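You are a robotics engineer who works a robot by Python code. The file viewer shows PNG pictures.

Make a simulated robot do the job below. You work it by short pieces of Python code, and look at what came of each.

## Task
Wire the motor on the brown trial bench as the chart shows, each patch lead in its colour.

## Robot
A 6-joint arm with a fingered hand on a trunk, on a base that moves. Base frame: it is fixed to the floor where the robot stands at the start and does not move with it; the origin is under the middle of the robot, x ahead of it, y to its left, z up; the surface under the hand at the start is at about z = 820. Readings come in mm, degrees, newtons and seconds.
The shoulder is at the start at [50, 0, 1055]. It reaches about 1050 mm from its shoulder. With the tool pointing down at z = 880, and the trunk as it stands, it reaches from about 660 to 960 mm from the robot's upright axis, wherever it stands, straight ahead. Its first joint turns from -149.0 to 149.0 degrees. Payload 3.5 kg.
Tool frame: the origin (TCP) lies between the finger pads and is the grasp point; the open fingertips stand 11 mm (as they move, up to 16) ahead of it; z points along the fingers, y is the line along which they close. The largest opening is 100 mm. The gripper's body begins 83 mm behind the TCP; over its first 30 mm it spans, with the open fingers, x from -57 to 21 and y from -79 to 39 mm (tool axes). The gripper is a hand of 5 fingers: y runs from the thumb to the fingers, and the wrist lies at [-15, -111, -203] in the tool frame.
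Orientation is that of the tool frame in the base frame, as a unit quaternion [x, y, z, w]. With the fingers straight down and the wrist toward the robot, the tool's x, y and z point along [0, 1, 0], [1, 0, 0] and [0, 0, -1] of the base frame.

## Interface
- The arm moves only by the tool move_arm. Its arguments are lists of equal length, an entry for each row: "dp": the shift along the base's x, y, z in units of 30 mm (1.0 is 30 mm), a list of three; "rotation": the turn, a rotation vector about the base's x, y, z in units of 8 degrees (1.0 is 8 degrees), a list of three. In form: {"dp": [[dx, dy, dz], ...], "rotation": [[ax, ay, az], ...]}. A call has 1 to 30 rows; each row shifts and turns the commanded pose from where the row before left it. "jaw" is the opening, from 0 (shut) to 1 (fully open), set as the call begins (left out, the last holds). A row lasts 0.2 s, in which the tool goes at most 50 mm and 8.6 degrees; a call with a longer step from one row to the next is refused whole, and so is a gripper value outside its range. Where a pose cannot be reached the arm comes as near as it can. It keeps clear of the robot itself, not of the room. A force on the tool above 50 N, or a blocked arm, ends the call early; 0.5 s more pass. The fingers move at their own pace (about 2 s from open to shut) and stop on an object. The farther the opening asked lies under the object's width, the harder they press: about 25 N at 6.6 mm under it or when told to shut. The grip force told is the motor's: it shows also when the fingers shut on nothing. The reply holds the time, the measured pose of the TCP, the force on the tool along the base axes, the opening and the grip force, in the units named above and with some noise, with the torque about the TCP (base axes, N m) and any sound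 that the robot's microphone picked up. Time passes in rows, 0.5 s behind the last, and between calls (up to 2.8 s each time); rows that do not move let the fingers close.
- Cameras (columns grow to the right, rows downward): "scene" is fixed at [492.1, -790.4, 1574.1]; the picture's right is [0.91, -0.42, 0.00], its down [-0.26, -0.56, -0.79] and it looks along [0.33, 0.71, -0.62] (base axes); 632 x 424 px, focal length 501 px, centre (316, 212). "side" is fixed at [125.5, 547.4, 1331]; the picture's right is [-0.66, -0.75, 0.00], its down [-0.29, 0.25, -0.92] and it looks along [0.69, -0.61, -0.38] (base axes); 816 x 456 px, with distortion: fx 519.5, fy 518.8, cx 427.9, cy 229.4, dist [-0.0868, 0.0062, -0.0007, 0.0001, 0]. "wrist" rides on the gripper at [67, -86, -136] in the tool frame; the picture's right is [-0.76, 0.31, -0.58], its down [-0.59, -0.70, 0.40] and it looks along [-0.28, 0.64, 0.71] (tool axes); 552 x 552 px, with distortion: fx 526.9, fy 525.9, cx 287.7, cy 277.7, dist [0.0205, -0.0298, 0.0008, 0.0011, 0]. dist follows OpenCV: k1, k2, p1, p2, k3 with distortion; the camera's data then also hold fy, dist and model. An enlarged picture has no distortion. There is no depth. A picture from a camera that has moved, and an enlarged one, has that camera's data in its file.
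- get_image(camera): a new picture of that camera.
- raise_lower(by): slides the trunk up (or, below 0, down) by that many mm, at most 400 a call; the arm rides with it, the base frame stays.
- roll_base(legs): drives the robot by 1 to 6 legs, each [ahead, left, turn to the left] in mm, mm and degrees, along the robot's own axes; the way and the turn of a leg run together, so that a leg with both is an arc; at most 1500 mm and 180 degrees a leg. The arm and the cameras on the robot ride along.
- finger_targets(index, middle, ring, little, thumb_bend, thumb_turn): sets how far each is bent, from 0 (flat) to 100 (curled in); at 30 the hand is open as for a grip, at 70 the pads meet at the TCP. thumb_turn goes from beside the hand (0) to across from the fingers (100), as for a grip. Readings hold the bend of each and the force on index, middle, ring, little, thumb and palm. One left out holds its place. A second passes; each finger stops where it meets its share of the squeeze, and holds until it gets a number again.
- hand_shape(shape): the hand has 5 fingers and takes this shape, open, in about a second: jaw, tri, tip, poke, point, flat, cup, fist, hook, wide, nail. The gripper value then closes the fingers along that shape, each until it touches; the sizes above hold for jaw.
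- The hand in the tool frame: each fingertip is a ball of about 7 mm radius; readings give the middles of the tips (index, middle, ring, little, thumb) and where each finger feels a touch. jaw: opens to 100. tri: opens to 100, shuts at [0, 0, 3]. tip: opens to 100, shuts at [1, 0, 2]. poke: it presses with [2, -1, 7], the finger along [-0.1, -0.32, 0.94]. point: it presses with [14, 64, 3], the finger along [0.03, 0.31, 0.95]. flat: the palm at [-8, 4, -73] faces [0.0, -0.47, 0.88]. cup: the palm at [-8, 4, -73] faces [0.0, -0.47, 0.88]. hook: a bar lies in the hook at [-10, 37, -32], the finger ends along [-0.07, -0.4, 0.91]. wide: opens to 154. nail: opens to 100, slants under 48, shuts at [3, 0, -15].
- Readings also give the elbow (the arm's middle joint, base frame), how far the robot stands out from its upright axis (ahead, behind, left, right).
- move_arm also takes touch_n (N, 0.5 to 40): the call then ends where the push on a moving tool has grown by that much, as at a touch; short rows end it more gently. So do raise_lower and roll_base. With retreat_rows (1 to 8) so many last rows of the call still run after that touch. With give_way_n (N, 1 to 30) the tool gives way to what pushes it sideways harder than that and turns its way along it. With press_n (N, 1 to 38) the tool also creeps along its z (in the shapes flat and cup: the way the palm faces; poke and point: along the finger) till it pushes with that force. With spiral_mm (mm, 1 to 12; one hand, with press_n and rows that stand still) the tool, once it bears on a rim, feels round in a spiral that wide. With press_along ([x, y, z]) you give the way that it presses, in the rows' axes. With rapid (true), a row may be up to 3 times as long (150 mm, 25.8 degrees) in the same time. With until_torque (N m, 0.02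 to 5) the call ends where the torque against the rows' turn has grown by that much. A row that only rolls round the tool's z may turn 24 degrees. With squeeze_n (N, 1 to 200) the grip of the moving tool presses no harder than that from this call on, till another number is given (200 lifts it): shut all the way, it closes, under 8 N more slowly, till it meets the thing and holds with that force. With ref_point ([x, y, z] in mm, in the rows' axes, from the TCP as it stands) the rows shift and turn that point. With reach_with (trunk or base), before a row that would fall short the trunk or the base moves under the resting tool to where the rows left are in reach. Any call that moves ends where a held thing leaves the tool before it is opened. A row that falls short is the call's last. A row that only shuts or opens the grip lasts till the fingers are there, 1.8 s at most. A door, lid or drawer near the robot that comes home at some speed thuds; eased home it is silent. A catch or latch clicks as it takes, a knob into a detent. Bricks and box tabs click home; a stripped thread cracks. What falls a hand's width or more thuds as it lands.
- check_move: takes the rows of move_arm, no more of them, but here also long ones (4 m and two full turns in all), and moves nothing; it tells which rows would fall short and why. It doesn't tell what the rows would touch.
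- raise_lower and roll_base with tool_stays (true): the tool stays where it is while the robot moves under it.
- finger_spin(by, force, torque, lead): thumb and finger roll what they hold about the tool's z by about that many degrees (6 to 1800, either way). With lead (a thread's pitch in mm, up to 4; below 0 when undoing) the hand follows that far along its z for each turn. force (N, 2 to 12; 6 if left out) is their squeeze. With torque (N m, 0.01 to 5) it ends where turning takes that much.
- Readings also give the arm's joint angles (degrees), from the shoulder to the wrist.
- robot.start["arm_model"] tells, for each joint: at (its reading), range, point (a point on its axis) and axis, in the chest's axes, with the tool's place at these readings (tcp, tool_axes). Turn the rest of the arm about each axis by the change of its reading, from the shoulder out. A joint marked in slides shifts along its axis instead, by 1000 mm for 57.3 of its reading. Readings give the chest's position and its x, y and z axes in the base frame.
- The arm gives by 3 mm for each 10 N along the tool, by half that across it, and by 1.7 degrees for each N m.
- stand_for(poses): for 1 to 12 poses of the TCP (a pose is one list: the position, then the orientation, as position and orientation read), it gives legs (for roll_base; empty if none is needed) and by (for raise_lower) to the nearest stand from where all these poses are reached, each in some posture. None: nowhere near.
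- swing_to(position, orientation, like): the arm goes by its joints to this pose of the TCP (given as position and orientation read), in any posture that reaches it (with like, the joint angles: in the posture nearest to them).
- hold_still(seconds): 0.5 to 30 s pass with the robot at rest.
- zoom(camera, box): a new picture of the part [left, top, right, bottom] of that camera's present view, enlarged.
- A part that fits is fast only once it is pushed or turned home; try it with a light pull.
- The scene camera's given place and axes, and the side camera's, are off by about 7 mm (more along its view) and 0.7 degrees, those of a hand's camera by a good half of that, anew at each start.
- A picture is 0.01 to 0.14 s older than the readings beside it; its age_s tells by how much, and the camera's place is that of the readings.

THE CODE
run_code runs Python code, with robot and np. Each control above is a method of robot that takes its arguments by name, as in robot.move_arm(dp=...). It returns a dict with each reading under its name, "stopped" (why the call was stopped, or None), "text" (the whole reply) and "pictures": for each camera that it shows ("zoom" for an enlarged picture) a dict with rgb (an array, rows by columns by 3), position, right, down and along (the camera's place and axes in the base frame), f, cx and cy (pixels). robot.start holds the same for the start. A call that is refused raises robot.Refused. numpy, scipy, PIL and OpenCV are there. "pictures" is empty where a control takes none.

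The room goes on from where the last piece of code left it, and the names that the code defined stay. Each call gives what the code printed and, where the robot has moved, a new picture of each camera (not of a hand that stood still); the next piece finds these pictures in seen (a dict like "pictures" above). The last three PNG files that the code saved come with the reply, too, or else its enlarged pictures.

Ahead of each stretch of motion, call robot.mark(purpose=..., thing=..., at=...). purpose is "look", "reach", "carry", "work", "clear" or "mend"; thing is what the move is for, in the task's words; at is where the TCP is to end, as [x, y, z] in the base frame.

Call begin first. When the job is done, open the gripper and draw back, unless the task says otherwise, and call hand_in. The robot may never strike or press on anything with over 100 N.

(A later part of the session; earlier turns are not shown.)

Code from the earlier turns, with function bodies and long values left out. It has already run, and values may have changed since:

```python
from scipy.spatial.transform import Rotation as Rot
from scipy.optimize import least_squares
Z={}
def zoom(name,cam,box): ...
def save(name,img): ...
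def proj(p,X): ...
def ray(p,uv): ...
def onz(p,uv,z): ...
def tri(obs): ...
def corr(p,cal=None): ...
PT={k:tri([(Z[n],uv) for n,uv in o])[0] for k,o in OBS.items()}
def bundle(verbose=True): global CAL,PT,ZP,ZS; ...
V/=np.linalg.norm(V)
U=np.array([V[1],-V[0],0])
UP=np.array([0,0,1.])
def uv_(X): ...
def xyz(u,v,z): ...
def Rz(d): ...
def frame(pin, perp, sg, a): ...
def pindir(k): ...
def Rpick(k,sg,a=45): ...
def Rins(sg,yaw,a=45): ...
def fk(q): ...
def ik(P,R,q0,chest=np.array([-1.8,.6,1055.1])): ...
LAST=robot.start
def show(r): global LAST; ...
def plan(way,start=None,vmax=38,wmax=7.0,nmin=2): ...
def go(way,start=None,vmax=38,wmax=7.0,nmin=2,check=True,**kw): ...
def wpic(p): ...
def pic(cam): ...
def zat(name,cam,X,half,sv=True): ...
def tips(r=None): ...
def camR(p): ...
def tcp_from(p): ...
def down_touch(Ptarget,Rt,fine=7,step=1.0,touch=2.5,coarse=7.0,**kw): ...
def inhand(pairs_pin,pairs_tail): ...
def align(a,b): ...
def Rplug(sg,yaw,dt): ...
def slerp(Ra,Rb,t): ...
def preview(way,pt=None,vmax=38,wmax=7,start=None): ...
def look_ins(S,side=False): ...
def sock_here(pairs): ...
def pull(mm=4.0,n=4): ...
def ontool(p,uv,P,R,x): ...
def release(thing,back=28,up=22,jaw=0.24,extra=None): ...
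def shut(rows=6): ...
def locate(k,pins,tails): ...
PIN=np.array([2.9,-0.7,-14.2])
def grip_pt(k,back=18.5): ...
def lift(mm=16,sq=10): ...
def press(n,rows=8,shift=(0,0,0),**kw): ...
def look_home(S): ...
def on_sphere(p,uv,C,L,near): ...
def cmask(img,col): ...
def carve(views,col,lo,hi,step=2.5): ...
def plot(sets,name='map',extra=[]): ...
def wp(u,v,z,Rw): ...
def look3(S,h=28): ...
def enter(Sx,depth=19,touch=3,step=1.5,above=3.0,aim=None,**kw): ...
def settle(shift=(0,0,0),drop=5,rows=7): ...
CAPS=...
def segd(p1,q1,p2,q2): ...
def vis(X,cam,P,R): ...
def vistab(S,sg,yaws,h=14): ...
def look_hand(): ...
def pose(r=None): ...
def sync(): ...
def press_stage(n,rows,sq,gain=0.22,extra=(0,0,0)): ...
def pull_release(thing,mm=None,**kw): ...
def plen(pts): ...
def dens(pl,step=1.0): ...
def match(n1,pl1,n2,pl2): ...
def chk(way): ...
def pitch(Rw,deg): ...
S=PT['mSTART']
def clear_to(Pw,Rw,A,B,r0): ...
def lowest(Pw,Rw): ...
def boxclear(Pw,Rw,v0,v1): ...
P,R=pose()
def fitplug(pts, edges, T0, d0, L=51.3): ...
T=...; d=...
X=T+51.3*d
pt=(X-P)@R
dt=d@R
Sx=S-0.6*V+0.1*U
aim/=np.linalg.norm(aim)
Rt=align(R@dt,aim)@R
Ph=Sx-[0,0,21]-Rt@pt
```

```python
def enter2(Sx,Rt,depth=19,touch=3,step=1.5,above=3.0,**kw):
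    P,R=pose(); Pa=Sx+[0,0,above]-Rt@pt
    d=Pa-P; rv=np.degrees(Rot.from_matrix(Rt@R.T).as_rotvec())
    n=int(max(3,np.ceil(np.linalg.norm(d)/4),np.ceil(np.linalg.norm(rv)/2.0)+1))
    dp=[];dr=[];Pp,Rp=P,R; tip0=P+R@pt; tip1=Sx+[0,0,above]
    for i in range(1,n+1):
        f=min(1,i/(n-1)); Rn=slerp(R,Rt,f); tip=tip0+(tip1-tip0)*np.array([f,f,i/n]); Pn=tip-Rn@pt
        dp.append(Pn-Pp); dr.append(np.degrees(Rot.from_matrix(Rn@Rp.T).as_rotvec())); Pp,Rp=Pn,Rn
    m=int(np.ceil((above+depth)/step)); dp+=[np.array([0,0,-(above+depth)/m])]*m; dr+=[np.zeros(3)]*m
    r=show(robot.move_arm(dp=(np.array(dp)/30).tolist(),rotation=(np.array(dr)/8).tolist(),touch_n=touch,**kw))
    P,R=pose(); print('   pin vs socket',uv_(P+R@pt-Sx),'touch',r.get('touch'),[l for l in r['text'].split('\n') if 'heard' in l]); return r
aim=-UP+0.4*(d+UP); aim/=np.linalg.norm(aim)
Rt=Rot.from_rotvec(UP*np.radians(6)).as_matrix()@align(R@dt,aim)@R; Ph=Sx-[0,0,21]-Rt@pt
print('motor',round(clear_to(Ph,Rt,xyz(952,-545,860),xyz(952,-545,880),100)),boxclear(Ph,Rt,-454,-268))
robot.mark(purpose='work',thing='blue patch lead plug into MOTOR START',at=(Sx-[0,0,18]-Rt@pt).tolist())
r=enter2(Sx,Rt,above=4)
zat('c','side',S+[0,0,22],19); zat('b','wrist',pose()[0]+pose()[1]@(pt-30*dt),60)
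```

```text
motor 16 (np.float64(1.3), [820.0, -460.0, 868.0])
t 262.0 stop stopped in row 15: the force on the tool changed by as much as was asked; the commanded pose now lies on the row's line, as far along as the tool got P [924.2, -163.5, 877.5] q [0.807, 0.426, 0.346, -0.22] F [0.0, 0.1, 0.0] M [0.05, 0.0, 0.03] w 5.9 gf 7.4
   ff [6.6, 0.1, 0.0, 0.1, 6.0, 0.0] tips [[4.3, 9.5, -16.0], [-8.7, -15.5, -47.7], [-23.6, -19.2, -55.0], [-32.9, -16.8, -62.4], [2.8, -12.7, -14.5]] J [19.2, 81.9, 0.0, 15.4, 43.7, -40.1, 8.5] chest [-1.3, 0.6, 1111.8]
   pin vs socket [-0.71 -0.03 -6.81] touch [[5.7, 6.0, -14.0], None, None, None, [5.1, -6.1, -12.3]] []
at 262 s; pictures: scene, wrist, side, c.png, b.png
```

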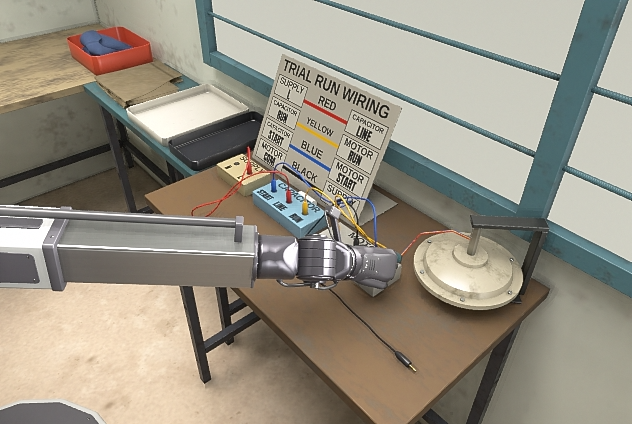

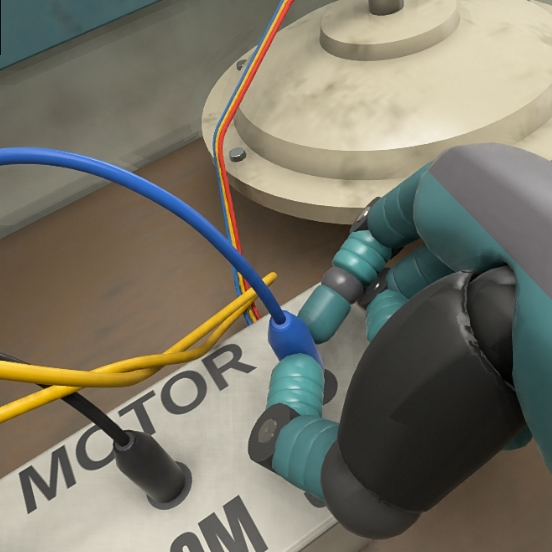

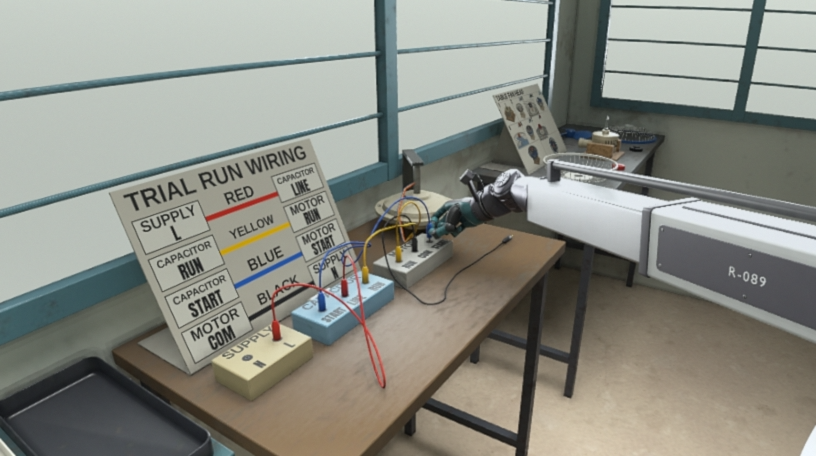

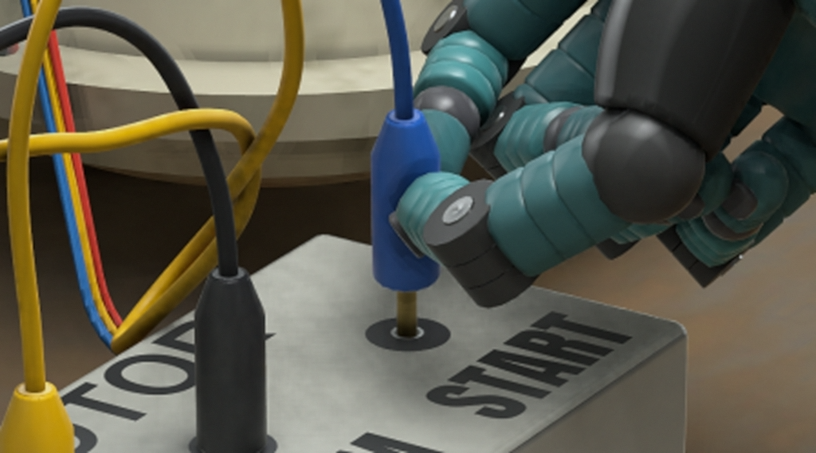

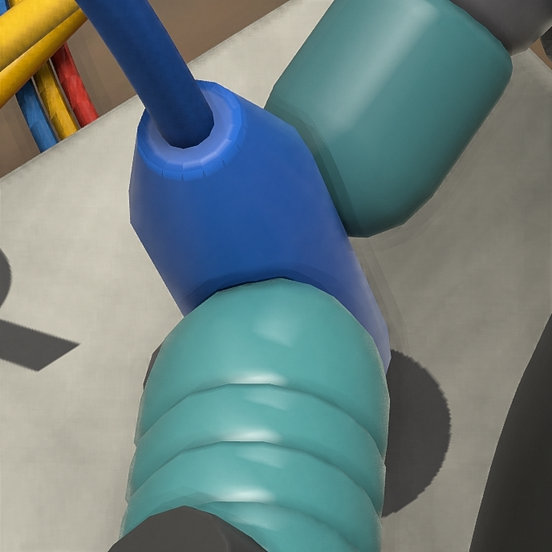

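```python
P,R=pose(); h=R[:,2]*[1,1,0]; h/=np.linalg.norm(h)
r=press(18,rows=11,shift=tuple(0.3*h),squeeze_n=25,jaw=0.0)
zat('c','side',S+[0,0,22],19); zat('b','wrist',pose()[0]+pose()[1]@(pt-30*dt),60)
```

```text
t 264.7 stop None P [921.7, -168.2, 862.3] q [0.808, 0.426, 0.345, -0.215] F [-2.9, -6.9, 10.4] M [-0.31, 0.09, 0.01] w 0.0 gf 22.5
   ff [0.0, 0.1, 9.0, 0.1, 0.0, 0.0] tips [[5.7, 3.1, -19.6], [-7.6, -15.9, -48.9], [-23.6, -19.2, -55.0], [-32.9, -16.8, -62.4], [2.2, -6.2, -17.0]] J [19.3, 80.8, 0.0, 15.5, 44.4, -39.0, 7.0] chest [-1.9, -0.1, 1113.3]
   dz -15.2 pin vs socket [ -4.46  -4.06 -21.95] touch [None, None, [-31.6, 10.1, -31.4], None, None] ['mean force: [-0.03, -4.8, 10.56]']
at 266 s; pictures: scene, wrist, side, c.png, b.png
```

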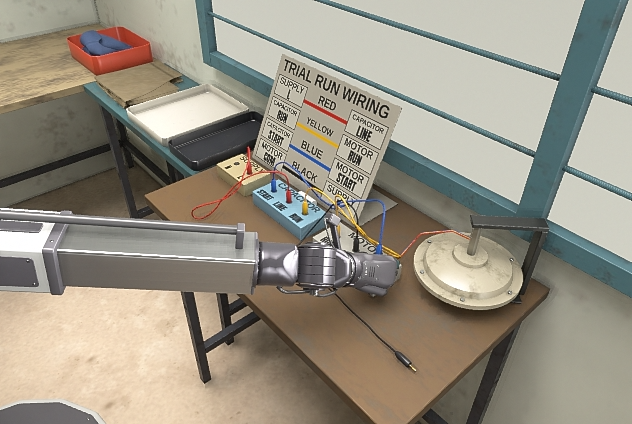

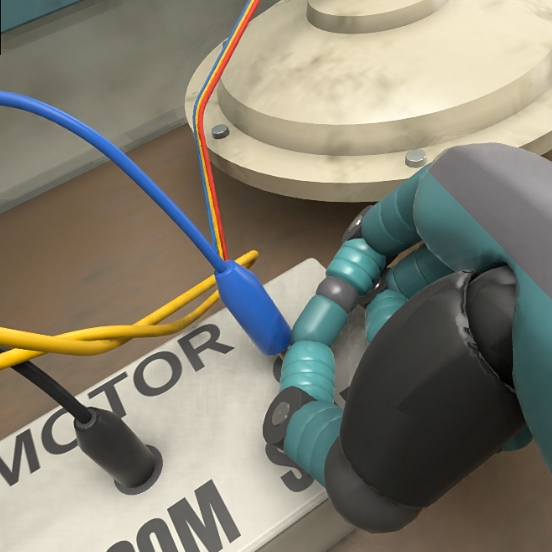

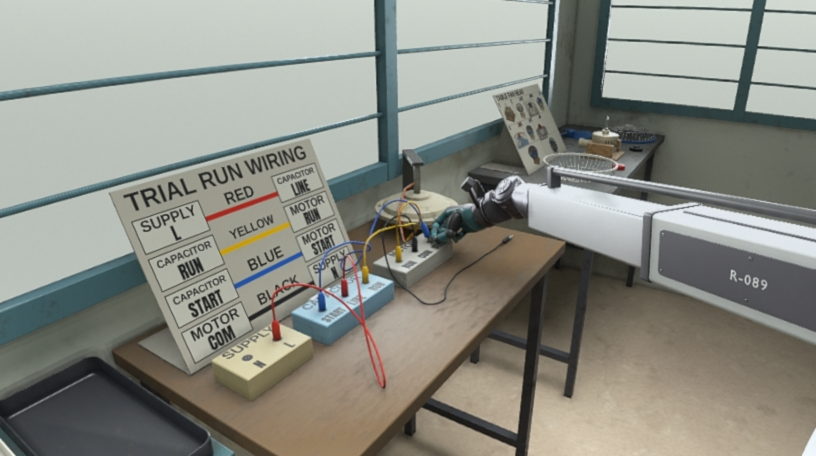

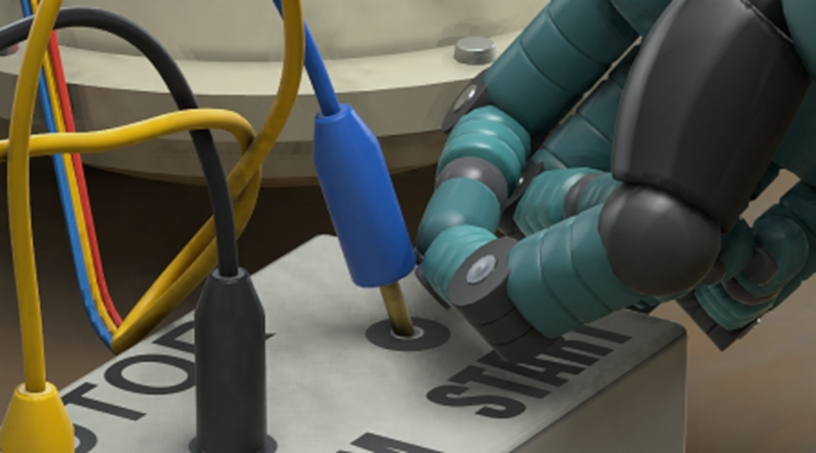

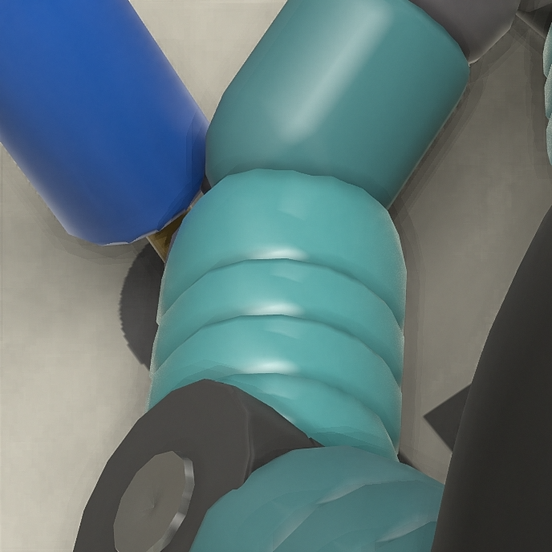

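```python
sync()
C=S+[0,0,25]+6*U+8*V
zat('b','wrist',C,75); zat('a','scene',C,18); zat('c','side',S+[0,0,24],19)
for n in 'abc': print(n,proj(corr(Z[n]),[Sx,C]).round(1).tolist())
```

```text
settled by [ 1.77  0.04 -1.17]
a [[317.0, 356.7], [316.1, 211.8]]
b [[452.6, 430.6], [275.8, 276.5]]
c [[409.1, 342.1], [358.5, 228.4]]
at 268 s; pictures: b.png, a.png, c.png
```

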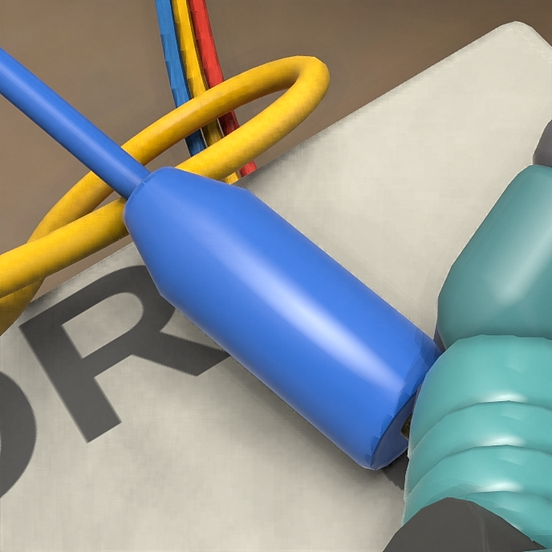

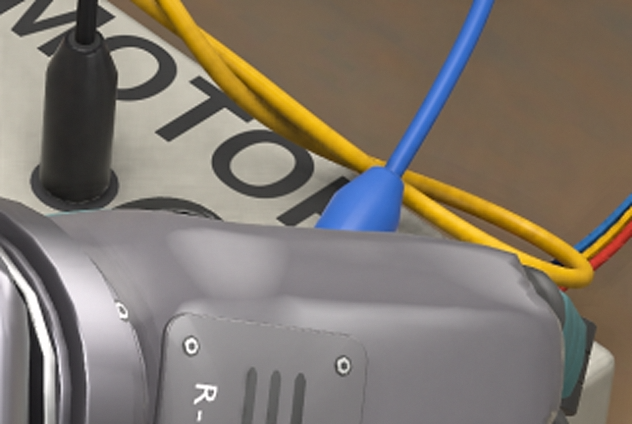

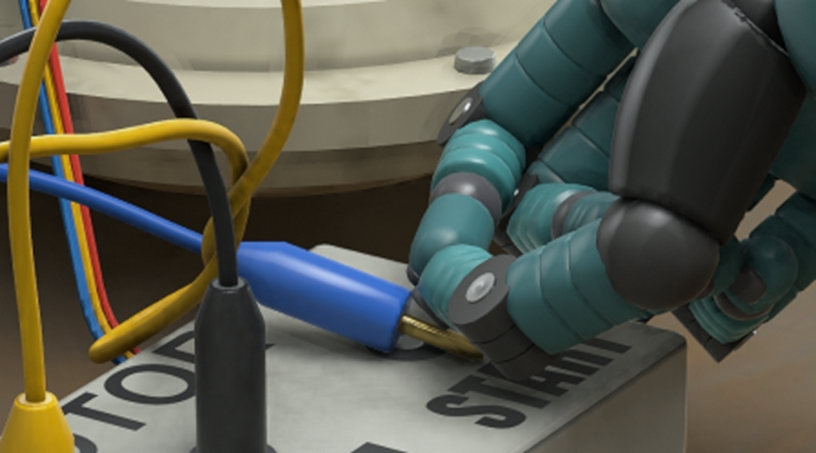

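```python
P,R=pose(); h=R[:,2]*[1,1,0]; h/=np.linalg.norm(h)
d_=UP*34-h*4
robot.mark(purpose='mend',thing='lift the hand off the toppled blue plug',at=(P+d_).tolist())
w=np.array([.1,.2,.27,.27,.16]); dp=np.outer(w,d_)
r=show(robot.move_arm(dp=(dp/30).tolist(),rotation=[[0,0,0]]*len(dp),squeeze_n=5))
sync()
C=S+[0,0,10]+10*U+5*V
zat('b','wrist',C,110); zat('a','scene',C,22); zat('c','side',C,22)
```

```text
t 268.2 stop stopped in row 1: the held thing left the tool; the commanded pose is now the measured one P [924.3, -167.3, 861.4] q [0.808, 0.429, 0.342, -0.214] F [1.6, -1.8, 2.6] M [-0.11, 0.03, 0.1] w 0.0 gf 14.9
   ff [0.0, 0.0, 3.1, 0.0, 0.0, 0.0] tips [[4.8, 3.0, -16.8], [-8.0, -14.9, -49.2], [-22.4, -19.3, -56.2], [-32.1, -17.0, -61.7], [2.7, -6.9, -15.9]] J [19.3, 80.9, 0.0, 15.6, 44.1, -39.2, 6.8] chest [-0.3, 0.2, 1112.5]
   settled by [ 0.51 -1.34 -0.99]
at 268 s; pictures: scene, wrist, side, b.png, a.png, c.png
```

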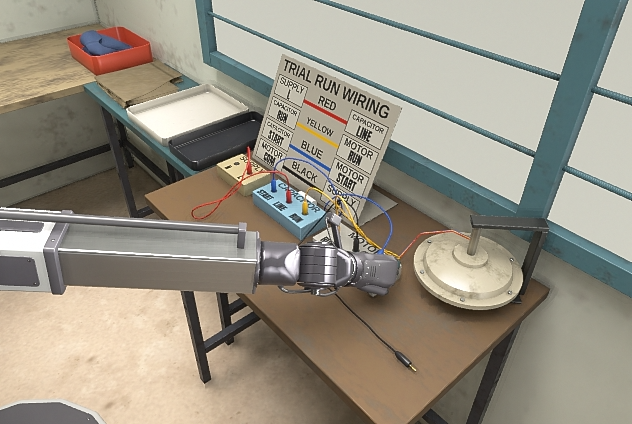

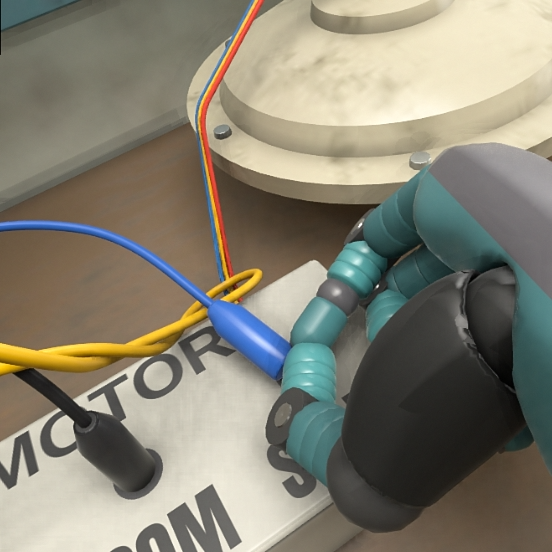

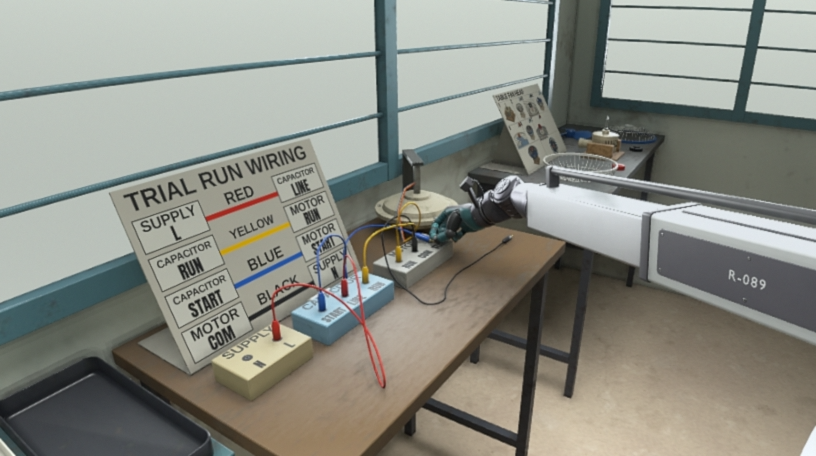

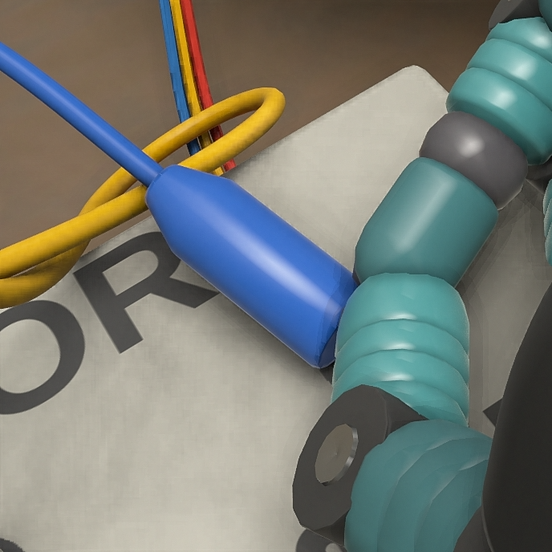

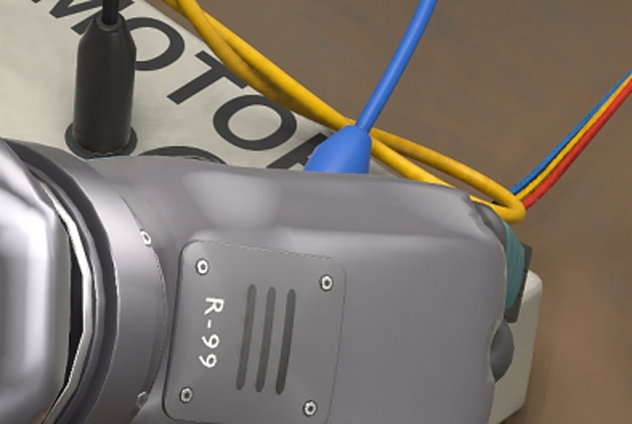

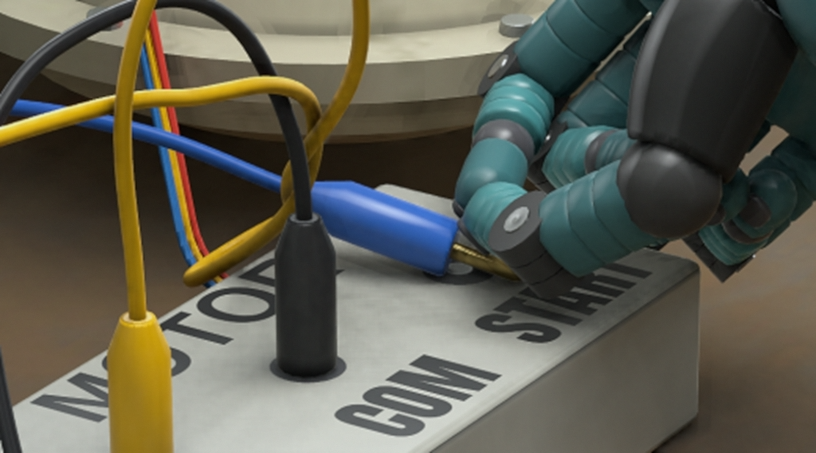

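```python
tl,e=tri([(corr(Z['a']),(362,130)),(corr(Z['b']),(157,182))]); print('tail',uv_(tl),e)
fc,e=tri([(corr(Z['c']),(449,248)),(corr(Z['b']),(345,326))]); print('face',uv_(fc),e, uv_((fc-tl)/np.linalg.norm(fc-tl)),np.linalg.norm(fc-tl))
P,R=pose()
robot.mark(purpose='mend',thing='lift the hand off the toppled blue plug',at=(P+d_).tolist())
r=show(robot.move_arm(dp=(dp/30).tolist(),rotation=[[0,0,0]]*len(dp)))
r2=robot.hold_still(seconds=0.5); show(r2)
sync()
zat('b','wrist',C,130); zat('a','scene',C,26); zat('c','side',C,24)
```

```text
tail [ 869.59 -409.9   877.74] [np.float64(0.6457517024975955), np.float64(0.645751702497656)]
face [ 841.1  -420.56  865.77] [np.float64(0.43423437845664514), np.float64(0.43423437845655527)] [-0.87 -0.33 -0.37] 32.69269144335805
t 269.8 stop None P [921.9, -170.4, 895.8] q [0.808, 0.428, 0.343, -0.215] F [0.1, 0.4, 0.0] M [-0.04, -0.05, 0.01] w 0.0 gf 4.8
   ff [0.0, 0.0, 0.1, 0.1, 0.1, 0.1] tips [[4.8, 3.0, -16.8], [-7.9, -16.0, -48.4], [-23.2, -19.8, -54.9], [-33.1, -17.2, -60.5], [1.7, -7.5, -15.6]] J [19.6, 83.4, 0.0, 15.3, 42.3, -41.2, 9.4] chest [-0.2, 0.2, 1112.5]
t 270.3 stop None P [922.0, -170.4, 895.8] q [0.808, 0.428, 0.343, -0.215] F [-0.9, -0.2, -0.4] M [0.01, -0.01, 0.01] w 0.0 gf 4.9
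   ff [0.0, 0.0, 0.1, 0.0, 0.0, 0.0] tips [[4.8, 3.0, -16.8], [-7.6, -16.1, -46.9], [-22.9, -19.1, -54.5], [-33.1, -17.2, -60.5], [1.7, -7.5, -15.6]] J [19.6, 83.4, 0.0, 15.3, 42.4, -41.2, 9.3] chest [-0.2, 0.2, 1112.5]
   settled by [ 0.29 -0.24 -2.29]
at 270 s; pictures: scene, wrist, side, b.png, a.png, c.png
```

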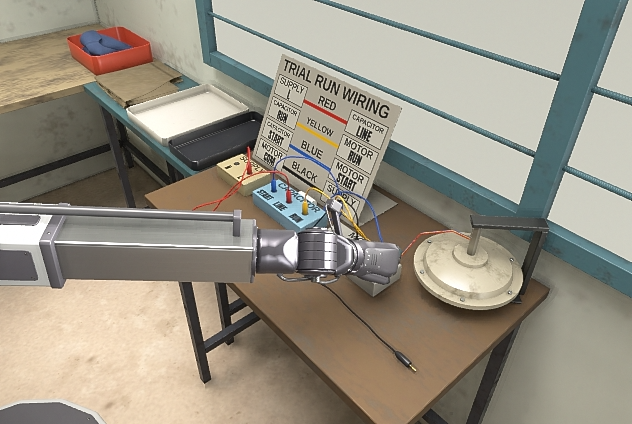

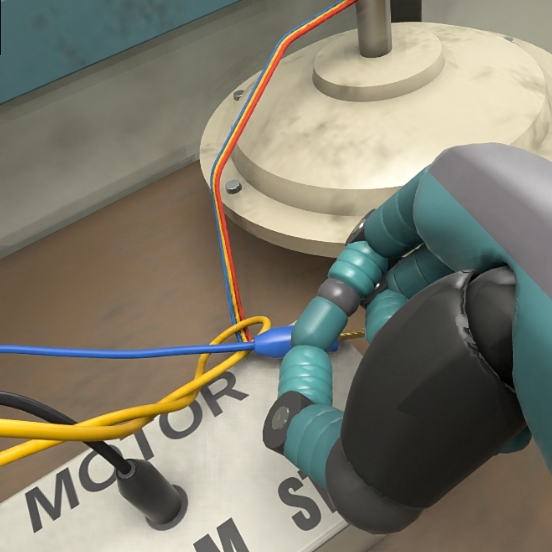

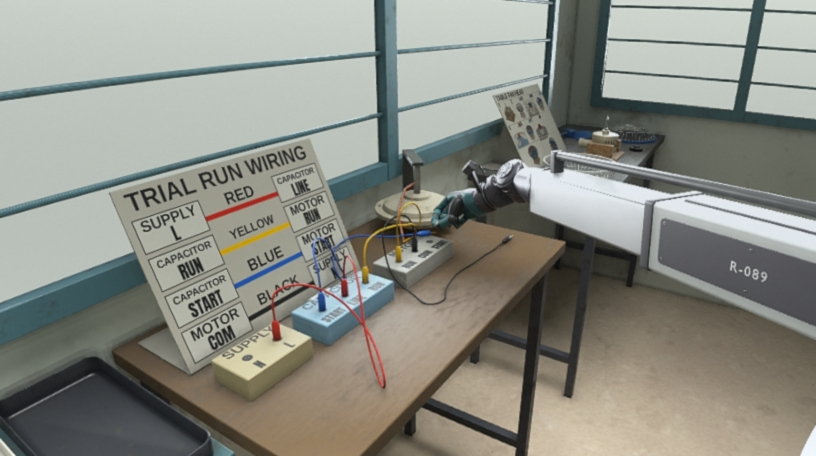

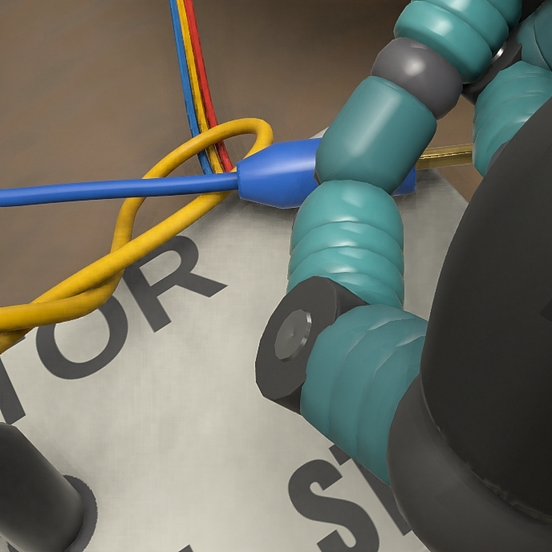

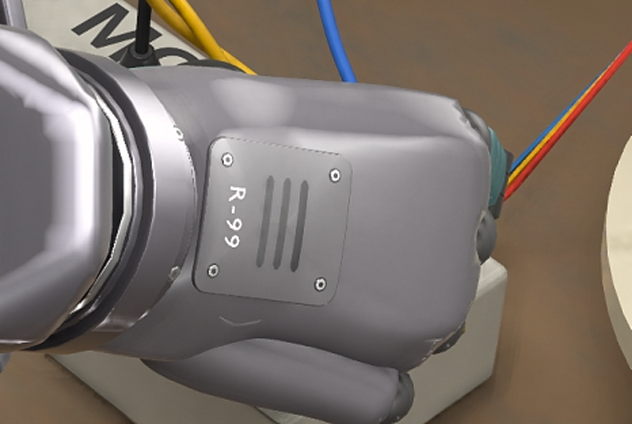

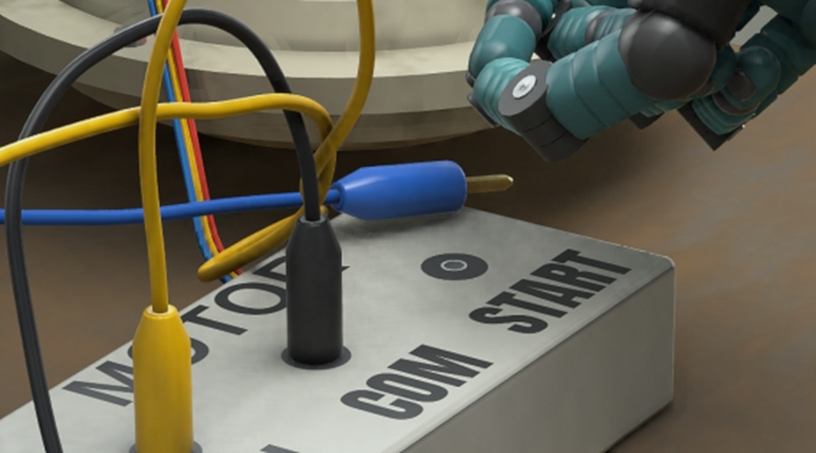

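```python
C=xyz(865,-445,866)
zat('b','wrist',C,130); zat('c','side',C,24); zat('a','side',xyz(900,-250,880),80)
```

```text
at 270 s; pictures: b.png, c.png, a.png
```

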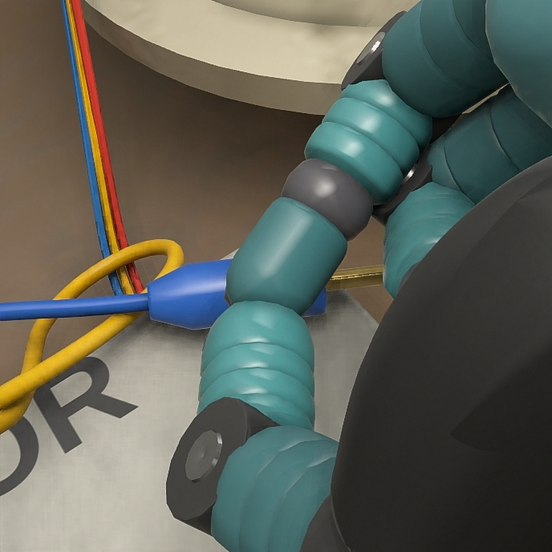

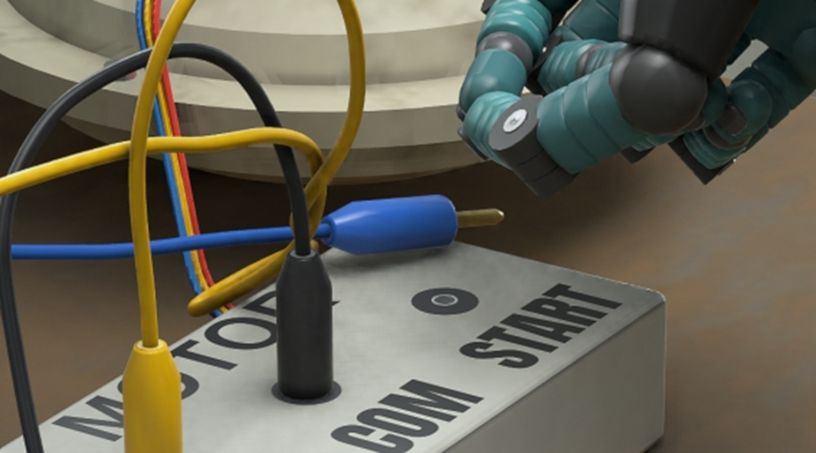

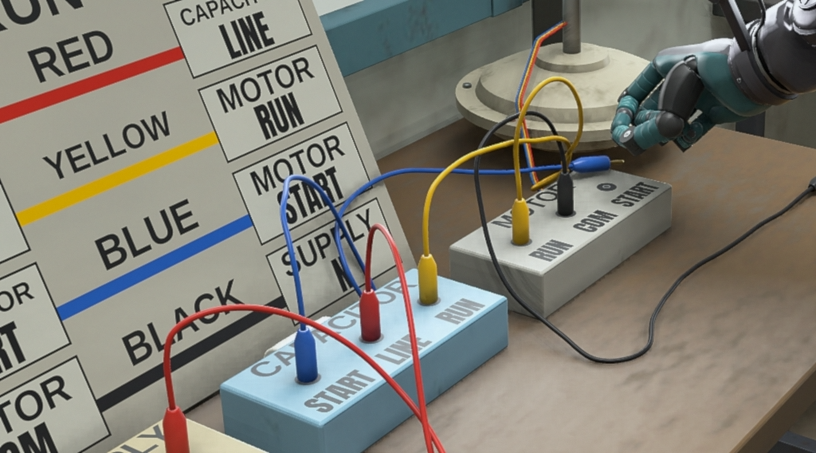

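```python
tl,e=tri([(corr(Z['c']),(326,231)),(corr(Z['b']),(150,304))]); print('tail',uv_(tl),e)
fc,e=tri([(corr(Z['c']),(453,220)),(corr(Z['b']),(326,280))]); print('face',uv_(fc),e, uv_((fc-tl)/np.linalg.norm(fc-tl)),np.linalg.norm(fc-tl))
pn=on_sphere(Z['c'],(504,216),tl,51.5,tl+(fc-tl)*51.5/33.5); print('pin',uv_(pn))
for n in 'bc': print(n,proj(corr(Z[n]),[tl,fc,pn]).round(1).tolist())
print('ribbon'); match('b',[(70,0),(85,100),(100,180),(118,250),(130,290)],'c',[(150,0),(155,60),(165,130),(178,200),(195,265),(215,305)])
print('blue'); match('b',[(0,312),(70,308),(140,303)],'c',[(15,252),(130,250),(200,243),(320,232)])
print('yellow'); match('b',[(178,255),(150,247),(90,280),(45,325),(100,338),(30,385)],'c',[(345,0),(358,80),(340,150),(312,200),(290,250),(240,280),(195,305),(200,310),(260,280),(310,230),(320,170),(290,138),(200,143)])
print('corner',uv_(onz(corr(Z['c']),(665,295),860.9)),uv_(onz(corr(Z['c']),(462,242),860.9)),uv_(onz(corr(Z['b']),(345,290),860.9)),uv_(onz(corr(Z['b']),(80,362),860.9)))
```

```text
tail [ 872.38 -420.76  871.2 ] [np.float64(0.6755814149994224), np.float64(0.6755814149994824)]
face [ 856.65 -451.72  867.34] [np.float64(0.45605754043370533), np.float64(0.45605754043368296)] [-0.45 -0.89 -0.11] 34.94023832337627
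pin [ 850.84 -466.99  864.06]
b [[147.4, 301.5], [327.7, 281.5], [410.9, 269.6]]
c [[328.3, 232.9], [451.5, 219.2], [504.1, 216.2]]
ribbon
(70, 0) [[938.0, -443.0, 893.0]]
(85, 100) [[930.0, -436.0, 873.0]]
(100, 180) [[921.0, -431.0, 857.0]]
(118, 250) [[911.0, -426.0, 843.0]]
(130, 290) []
blue
(0, 312) [[886.0, -396.0, 875.0]]
(70, 308) [[879.0, -408.0, 874.0]]
(140, 303) [[874.0, -419.0, 871.0]]
yellow
(178, 255) [[891.0, -434.0, 857.0], [888.0, -433.0, 859.0]]
(150, 247) [[883.0, -427.0, 873.0], [901.0, -432.0, 850.0], [909.0, -433.0, 841.0], [879.0, -427.0, 877.0]]
(90, 280) [[863.0, -411.0, 896.0], [901.0, -416.0, 851.0], [907.0, -417.0, 844.0], [869.0, -412.0, 890.0]]
(45, 325) [[858.0, -401.0, 899.0], [890.0, -402.0, 860.0], [896.0, -403.0, 852.0], [862.0, -401.0, 894.0]]
(100, 338) [[872.0, -409.0, 872.0]]
(30, 385) [[865.0, -394.0, 878.0], [869.0, -394.0, 873.0], [860.0, -394.0, 885.0]]
corner [ 796.75 -452.31  860.9 ] [ 854.85 -453.81  860.9 ] [ 857.08 -455.23  860.9 ] [ 876.23 -404.34  860.9 ]
at 270 s; pictures: none, as the robot has not moved
```

```python
PT['B1t']=tl; PT['B1p']=tl+(pn-tl)/np.linalg.norm(pn-tl)*51.5
zat('s','side',xyz(850,-360,920),36); zat('a','scene',xyz(850,-330,940),40)
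w,_=pic('wrist'); Z['w']=w; save('w',w['rgb'])
```

```text
at 270 s; pictures: s.png, a.png, w.png
```

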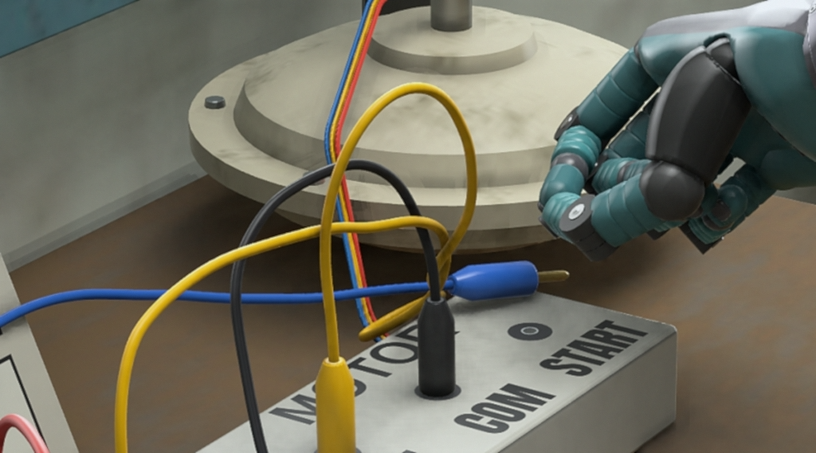

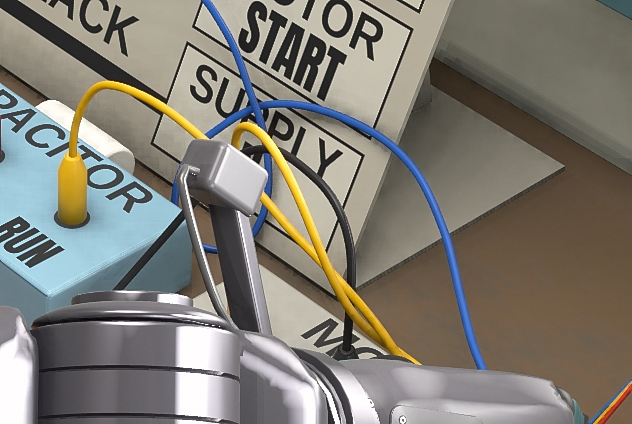

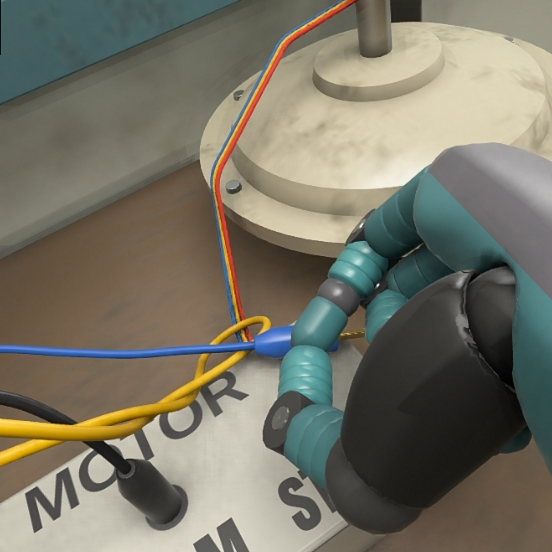

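```python
print('yellow arch'); match('a',[(236,140),(245,126),(268,145),(295,195),(318,250),(335,290),(365,325),(392,352)],'s',[(333,358),(326,270),(330,200),(352,135),(390,97),(425,89),(455,112),(472,170),(465,225),(445,265),(425,295)])
print('yellow A'); match('a',[(130,90),(170,112),(198,132),(275,212),(310,250),(350,292),(385,335)],'s',[(122,450),(128,350),(165,295),(230,256),(310,232),(400,222),(435,226),(447,255),(430,295)])
print('black'); match('a',[(255,150),(290,160),(330,195),(350,250),(348,340)],'s',[(258,450),(238,320),(240,250),(275,200),(330,170),(370,166),(405,195),(428,245),(435,295)])
print('blue'); match('a',[(280,104),(340,115),(400,155),(440,220),(465,310),(480,365)],'s',[(0,320),(50,298),(110,293),(200,297),(300,298),(400,290),(450,285)])
# motor rim from the side and wrist outlines
for n,px in [('s',(190,125)),('s',(230,175)),('s',(400,208)),('w',(202,150)),('w',(240,210)),('w',(330,233))]:
    print(n,px,uv_(onz(corr(Z[n]),px,875)).round())
X,e=tri([(corr(Z['s']),(215,100)),(corr(Z['w']),(238,94))]); print('screw',uv_(X),e)
X,e=tri([(corr(Z['s']),(452,27)),(corr(Z['w']),(374,50))]); print('shaft foot',uv_(X),e)
```

```text
yellow arch
(236, 140) [[835.0, -299.0, 965.0], [814.0, -320.0, 988.0]]
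(245, 126) [[831.0, -307.0, 979.0], [824.0, -314.0, 986.0]]
(268, 145) [[840.0, -311.0, 967.0], [824.0, -327.0, 984.0]]
(295, 195) [[852.0, -316.0, 940.0], [822.0, -345.0, 972.0]]
(318, 250) [[859.0, -324.0, 913.0], [823.0, -358.0, 952.0]]
(335, 290) [[863.0, -331.0, 893.0], [828.0, -364.0, 933.0]]
(365, 325) [[870.0, -342.0, 878.0], [836.0, -373.0, 917.0]]
(392, 352) [[877.0, -353.0, 867.0], [847.0, -379.0, 901.0]]
yellow A
(130, 90) [[850.0, -219.0, 939.0], [837.0, -233.0, 953.0]]
(170, 112) [[863.0, -229.0, 928.0], [844.0, -250.0, 948.0]]
(198, 132) [[872.0, -237.0, 917.0], [845.0, -265.0, 946.0]]
(275, 212) [[897.0, -261.0, 876.0], [840.0, -317.0, 937.0]]
(310, 250) [[908.0, -273.0, 856.0], [839.0, -338.0, 931.0]]
(350, 292) [[841.0, -360.0, 923.0]]
(385, 335) [[845.0, -376.0, 909.0]]
black
(255, 150) [[862.0, -282.0, 938.0], [840.0, -304.0, 961.0]]
(290, 160) [[869.0, -296.0, 937.0], [852.0, -312.0, 954.0]]
(330, 195) [[882.0, -307.0, 919.0], [853.0, -334.0, 949.0]]
(350, 250) [[889.0, -314.0, 891.0], [847.0, -352.0, 936.0]]
(348, 340) [[886.0, -319.0, 846.0], [840.0, -361.0, 899.0]]
blue
(280, 104) [[909.0, -249.0, 921.0]]
(340, 115) [[941.0, -254.0, 903.0]]
(400, 155) [[945.0, -288.0, 898.0]]
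(440, 220) [[934.0, -323.0, 889.0]]
(465, 310) [[908.0, -363.0, 879.0]]
(480, 365) [[890.0, -389.0, 876.0]]
s (190, 125) [1050. -497.  875.]
s (230, 175) [1002. -460.  875.]
s (400, 208) [ 926. -467.  875.]
w (202, 150) [1016. -464.  875.]
w (240, 210) [ 949. -456.  875.]
w (330, 233) [ 902. -480.  875.]
screw [1043.36 -506.06  883.64] [np.float64(0.72682190207731), np.float64(0.7268219020771245)]
shaft foot [ 958.24 -552.39  917.65] [np.float64(0.19717135921243842), np.float64(0.19717135921255116)]
at 270 s; pictures: none, as the robot has not moved
```

```python
YL=[xyz(*p) for p in [(840,-301,895),(837,-300,940),(833,-303,972),(824,-318,987),(822,-345,972),(823,-358,952),(828,-364,933),(836,-373,917),(847,-379,901),(862,-392,883),(872,-409,868)]]
YA=[xyz(*p) for p in [(844,-250,948),(840,-317,937),(841,-360,923),(845,-376,909),(860,-394,890),(890,-402,860)]]
BK=[xyz(*p) for p in [(840,-361,899),(847,-352,936),(853,-334,949),(852,-312,954),(862,-282,938)]]
RB=[xyz(*p) for p in [(911,-426,843),(921,-431,857),(930,-436,873),(938,-443,893),(945,-450,915)]]
CAPS2=CAPS+[((67,-86,-136),(67,-86,-137),18),((67,-86,-136),(10,-90,-160),8)]
def clr(Pw,Rw,poly,r0=1.8,caps=CAPS2):
    return min((round(segd(poly[i],poly[i+1],Pw+Rw@np.array(a,float),Pw+Rw@np.array(b,float))-r-r0),j) for i in range(len(poly)-1) for j,(a,b,r) in enumerate(caps))
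pd=pindir('B1'); G=grip_pt('B1',17.5); print(uv_(G),uv_(pd))
for off in [0,8,15]:
  for a in [20,28,36,44]:
    Rg=Rot.from_rotvec(UP*np.radians(off)).as_matrix()@frame(pd,-UP,-1,a); Pg=G-Rg@PIN
    dtt=pd@Rg; ptt=PIN+34*dtt
    out=[]
    for yaw in (30,40):
        Ri=Rplug(-1,yaw,dtt); out.append(boxclear(S-[0,0,20]-Ri@ptt,Ri,-454,-268)[0])
    print(off,a,'arch',clr(Pg,Rg,YL),'A',clr(Pg,Rg,YA),'blk',clr(Pg,Rg,BK),'rib',clr(Pg,Rg,RB,3),'motor',round(clear_to(Pg,Rg,xyz(958,-552,860),xyz(958,-552,882),100)),'ins',out,'dt',dtt.round(2),ik(Pg,Rg,np.array([10,85,0,16,-30,-60,0.]),np.array(LAST['chest position'])).round())
```

```text
[ 864.99 -436.62  871.2 ] [-0.42 -0.91  0.  ]
0 20 arch (-13, 17) A (7, 17) blk (4, 17) rib (13, 2) motor 6 ins [np.float64(-11.0), np.float64(-9.9)] dt [-0.94  0.    0.34] [  8.  86.  -0.  19. -22. -49.   3.]
0 28 arch (-16, 17) A (-10, 17) blk (0, 17) rib (11, 2) motor 8 ins [np.float64(-8.1), np.float64(-6.7)] dt [-0.88 -0.    0.47] [  6.  85.  -0.  19. -31. -50.   6.]
0 36 arch (-14, 15) A (-11, 17) blk (2, 17) rib (9, 2) motor 10 ins [np.float64(-5.1), np.float64(-1.4)] dt [-0.81 -0.    0.59] [  5.  85.  -0.  19. -41. -51.   8.]
0 44 arch (-26, 15) A (-8, 11) blk (-9, 15) rib (7, 2) motor 11 ins [np.float64(0.7), np.float64(3.9)] dt [-0.72 -0.    0.69] [  3.  83.   0.  19. -50. -53.  11.]
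8 20 arch (2, 17) A (18, 17) blk (20, 17) rib (12, 1) motor 5 ins [np.float64(-9.4), np.float64(-8.8)] dt [-0.93 -0.14  0.34] [  9.  86.  -0.  19. -15. -47.  -9.]
8 28 arch (-1, 17) A (6, 17) blk (17, 17) rib (10, 2) motor 8 ins [np.float64(-6.8), np.float64(-5.0)] dt [-0.87 -0.14  0.46] [  7.  85.  -0.  18. -25. -46.  -5.]
8 36 arch (-15, 15) A (3, 17) blk (9, 12) rib (9, 1) motor 11 ins [np.float64(-4.4), np.float64(-1.2)] dt [-0.8  -0.14  0.58] [  6.  84.  -0.  18. -36. -46.  -1.]
8 44 arch (-30, 15) A (-3, 11) blk (-5, 12) rib (8, 1) motor 14 ins [np.float64(2.8), np.float64(4.0)] dt [-0.71 -0.14  0.69] [  4.  83.  -0.  18. -46. -46.   3.]
15 20 arch (10, 17) A (27, 11) blk (35, 17) rib (12, 1) motor 5 ins [np.float64(-8.9), np.float64(-8.9)] dt [-0.91 -0.26  0.33] [ 10.  86.  -0.  18.  -7. -45. -20.]
15 28 arch (8, 15) A (20, 11) blk (24, 12) rib (11, 2) motor 9 ins [np.float64(-4.9), np.float64(-3.9)] dt [-0.85 -0.26  0.45] [  8.  85.   0.  18. -18. -43. -16.]
15 36 arch (-9, 15) A (11, 11) blk (10, 12) rib (11, 2) motor 12 ins [np.float64(-3.1), np.float64(-0.9)] dt [-0.78 -0.26  0.57] [  7.  84.  -0.  18. -29. -41. -11.]
15 44 arch (-26, 15) A (1, 11) blk (-4, 12) rib (11, 1) motor 16 ins [np.float64(-0.2), np.float64(-0.2)] dt [-0.69 -0.26  0.67] [  5.  83.   0.  18. -41. -40.  -5.]
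at 270 s; pictures: none, as the robot has not moved
```

```python
d3=(PT['B1p']-PT['B1t'])/51.5; G=PT['B1t']+17.5*d3; g=uv_(G); print(g,uv_(d3))
Rg=Rot.from_rotvec(UP*np.radians(7)).as_matrix()@frame(pd,-UP,-1,34)
P,R=pose(); print(uv_(P+R@PIN),np.degrees(Rot.from_matrix(Rg@R.T).magnitude()))
Pt=G+[0,0,13]-Rg@PIN
way=[wp(846,-431,912,slerp(R,Rg,.5)),wp(g[0]-4,g[1],899,slerp(R,Rg,.95)),(Pt,Rg)]
preview(way,vmax=15,wmax=5.5)
chk(way+[(G-Rg@PIN,Rg)])
dpp,drr=plan(way,None,15,5.5); Pw,Rw=P.copy(),R.copy()
for a,b in zip(dpp,drr):
    Pw=Pw+30*np.array(a); Rw=Rot.from_rotvec(np.radians(8*np.array(b))).as_matrix()@Rw
    print(clr(Pw,Rw,YL),clr(Pw,Rw,YA),clr(Pw,Rw,[PT['B1t'],PT['B1p']],6.5),round(clear_to(Pw,Rw,xyz(958,-552,860),xyz(958,-552,882),100)),end=' | ')
```

```text
[ 865.06 -436.47  868.77] [-0.42 -0.9  -0.14]
[ 831.42 -427.02  905.24] 87.20926771534084
0 pinch [ 832. -427.  906.] pin  cam [ 747. -397. 1040.] wrist [ 651. -447. 1028.] little [ 807. -490.  896.] [ 19.  84.  15.  41. -41.   9.]
2 pinch [ 835. -428.  909.] pin  cam [ 758. -385. 1045.] wrist [ 664. -441. 1047.] little [ 812. -492.  908.] [ 18.  85.  16.  33. -43.   9.]
4 pinch [ 838. -429.  911.] pin  cam [ 771. -370. 1046.] wrist [ 682. -429. 1065.] little [ 820. -494.  922.] [ 17.  86.  16.  23. -44.   8.]
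6 pinch [ 842. -430.  912.] pin  cam [ 783. -355. 1043.] wrist [ 700. -415. 1078.] little [ 829. -493.  934.] [ 15.  87.  16.  14. -45.   7.]
8 pinch [ 845. -431.  912.] pin  cam [ 793. -340. 1036.] wrist [ 718. -399. 1087.] little [ 839. -491.  944.] [ 14.  88.  17.   5. -46.   5.]
10 pinch [ 849. -432.  911.] pin  cam [ 802. -326. 1024.] wrist [ 736. -380. 1092.] little [ 849. -487.  953.] [ 12.  88.  17.  -4. -47.   4.]
12 pinch [ 853. -434.  909.] pin  cam [ 809. -314. 1008.] wrist [ 753. -360. 1090.] little [ 860. -481.  958.] [ 10.  88.  17. -13. -48.   2.]
14 pinch [ 857. -436.  905.] pin  cam [ 814. -304.  989.] wrist [ 769. -340. 1081.] little [ 872. -474.  959.] [  8.  88.  18. -22. -48.  -0.]
16 pinch [ 862. -436.  897.] pin  cam [ 819. -297.  968.] wrist [ 782. -323. 1067.] little [ 883. -467.  955.] [  7.  87.  18. -30. -48.  -2.]
18 pinch [ 865. -436.  882.] pin  cam [ 821. -295.  947.] wrist [ 788. -316. 1048.] little [ 889. -464.  940.] [  6.  85.  18. -33. -47.  -1.]
every row is in reach
every row is in reach
fingertips at the last pose, as now bent (base frame): [[956.0, -174.0, 871.0], [937.0, -167.0, 903.0], [935.0, -176.0, 918.0], [935.0, -180.0, 929.0], [946.0, -177.0, 871.0]]
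(32, 10) (36, 9) (28, 5) 29 | (32, 10) (36, 9) (30, 5) 29 | (32, 10) (36, 9) (33, 5) 28 | (32, 10) (36, 9) (35, 0) 28 | (32, 10) (36, 9) (35, 0) 27 | (31, 10) (35, 10) (35, 0) 27 | (31, 10) (35, 9) (35, 0) 26 | (32, 10) (35, 9) (35, 0) 26 | (32, 10) (35, 9) (34, 0) 25 | (32, 10) (34, 9) (33, 0) 25 | (24, 17) (34, 9) (32, 0) 25 | (15, 17) (34, 9) (31, 0) 24 | (7, 17) (33, 9) (29, 0) 23 | (0, 17) (33, 9) (27, 0) 22 | (-3, 17) (32, 9) (25, 0) 21 | (-4, 17) (26, 17) (22, 0) 20 | (-4, 17) (16, 17) (18, 0) 19 | (-4, 17) (5, 17) (8, 0) 15 | (-4, 15) (1, 17) (4, 0) 13 |
at 270 s; pictures: scene, wrist, side
```

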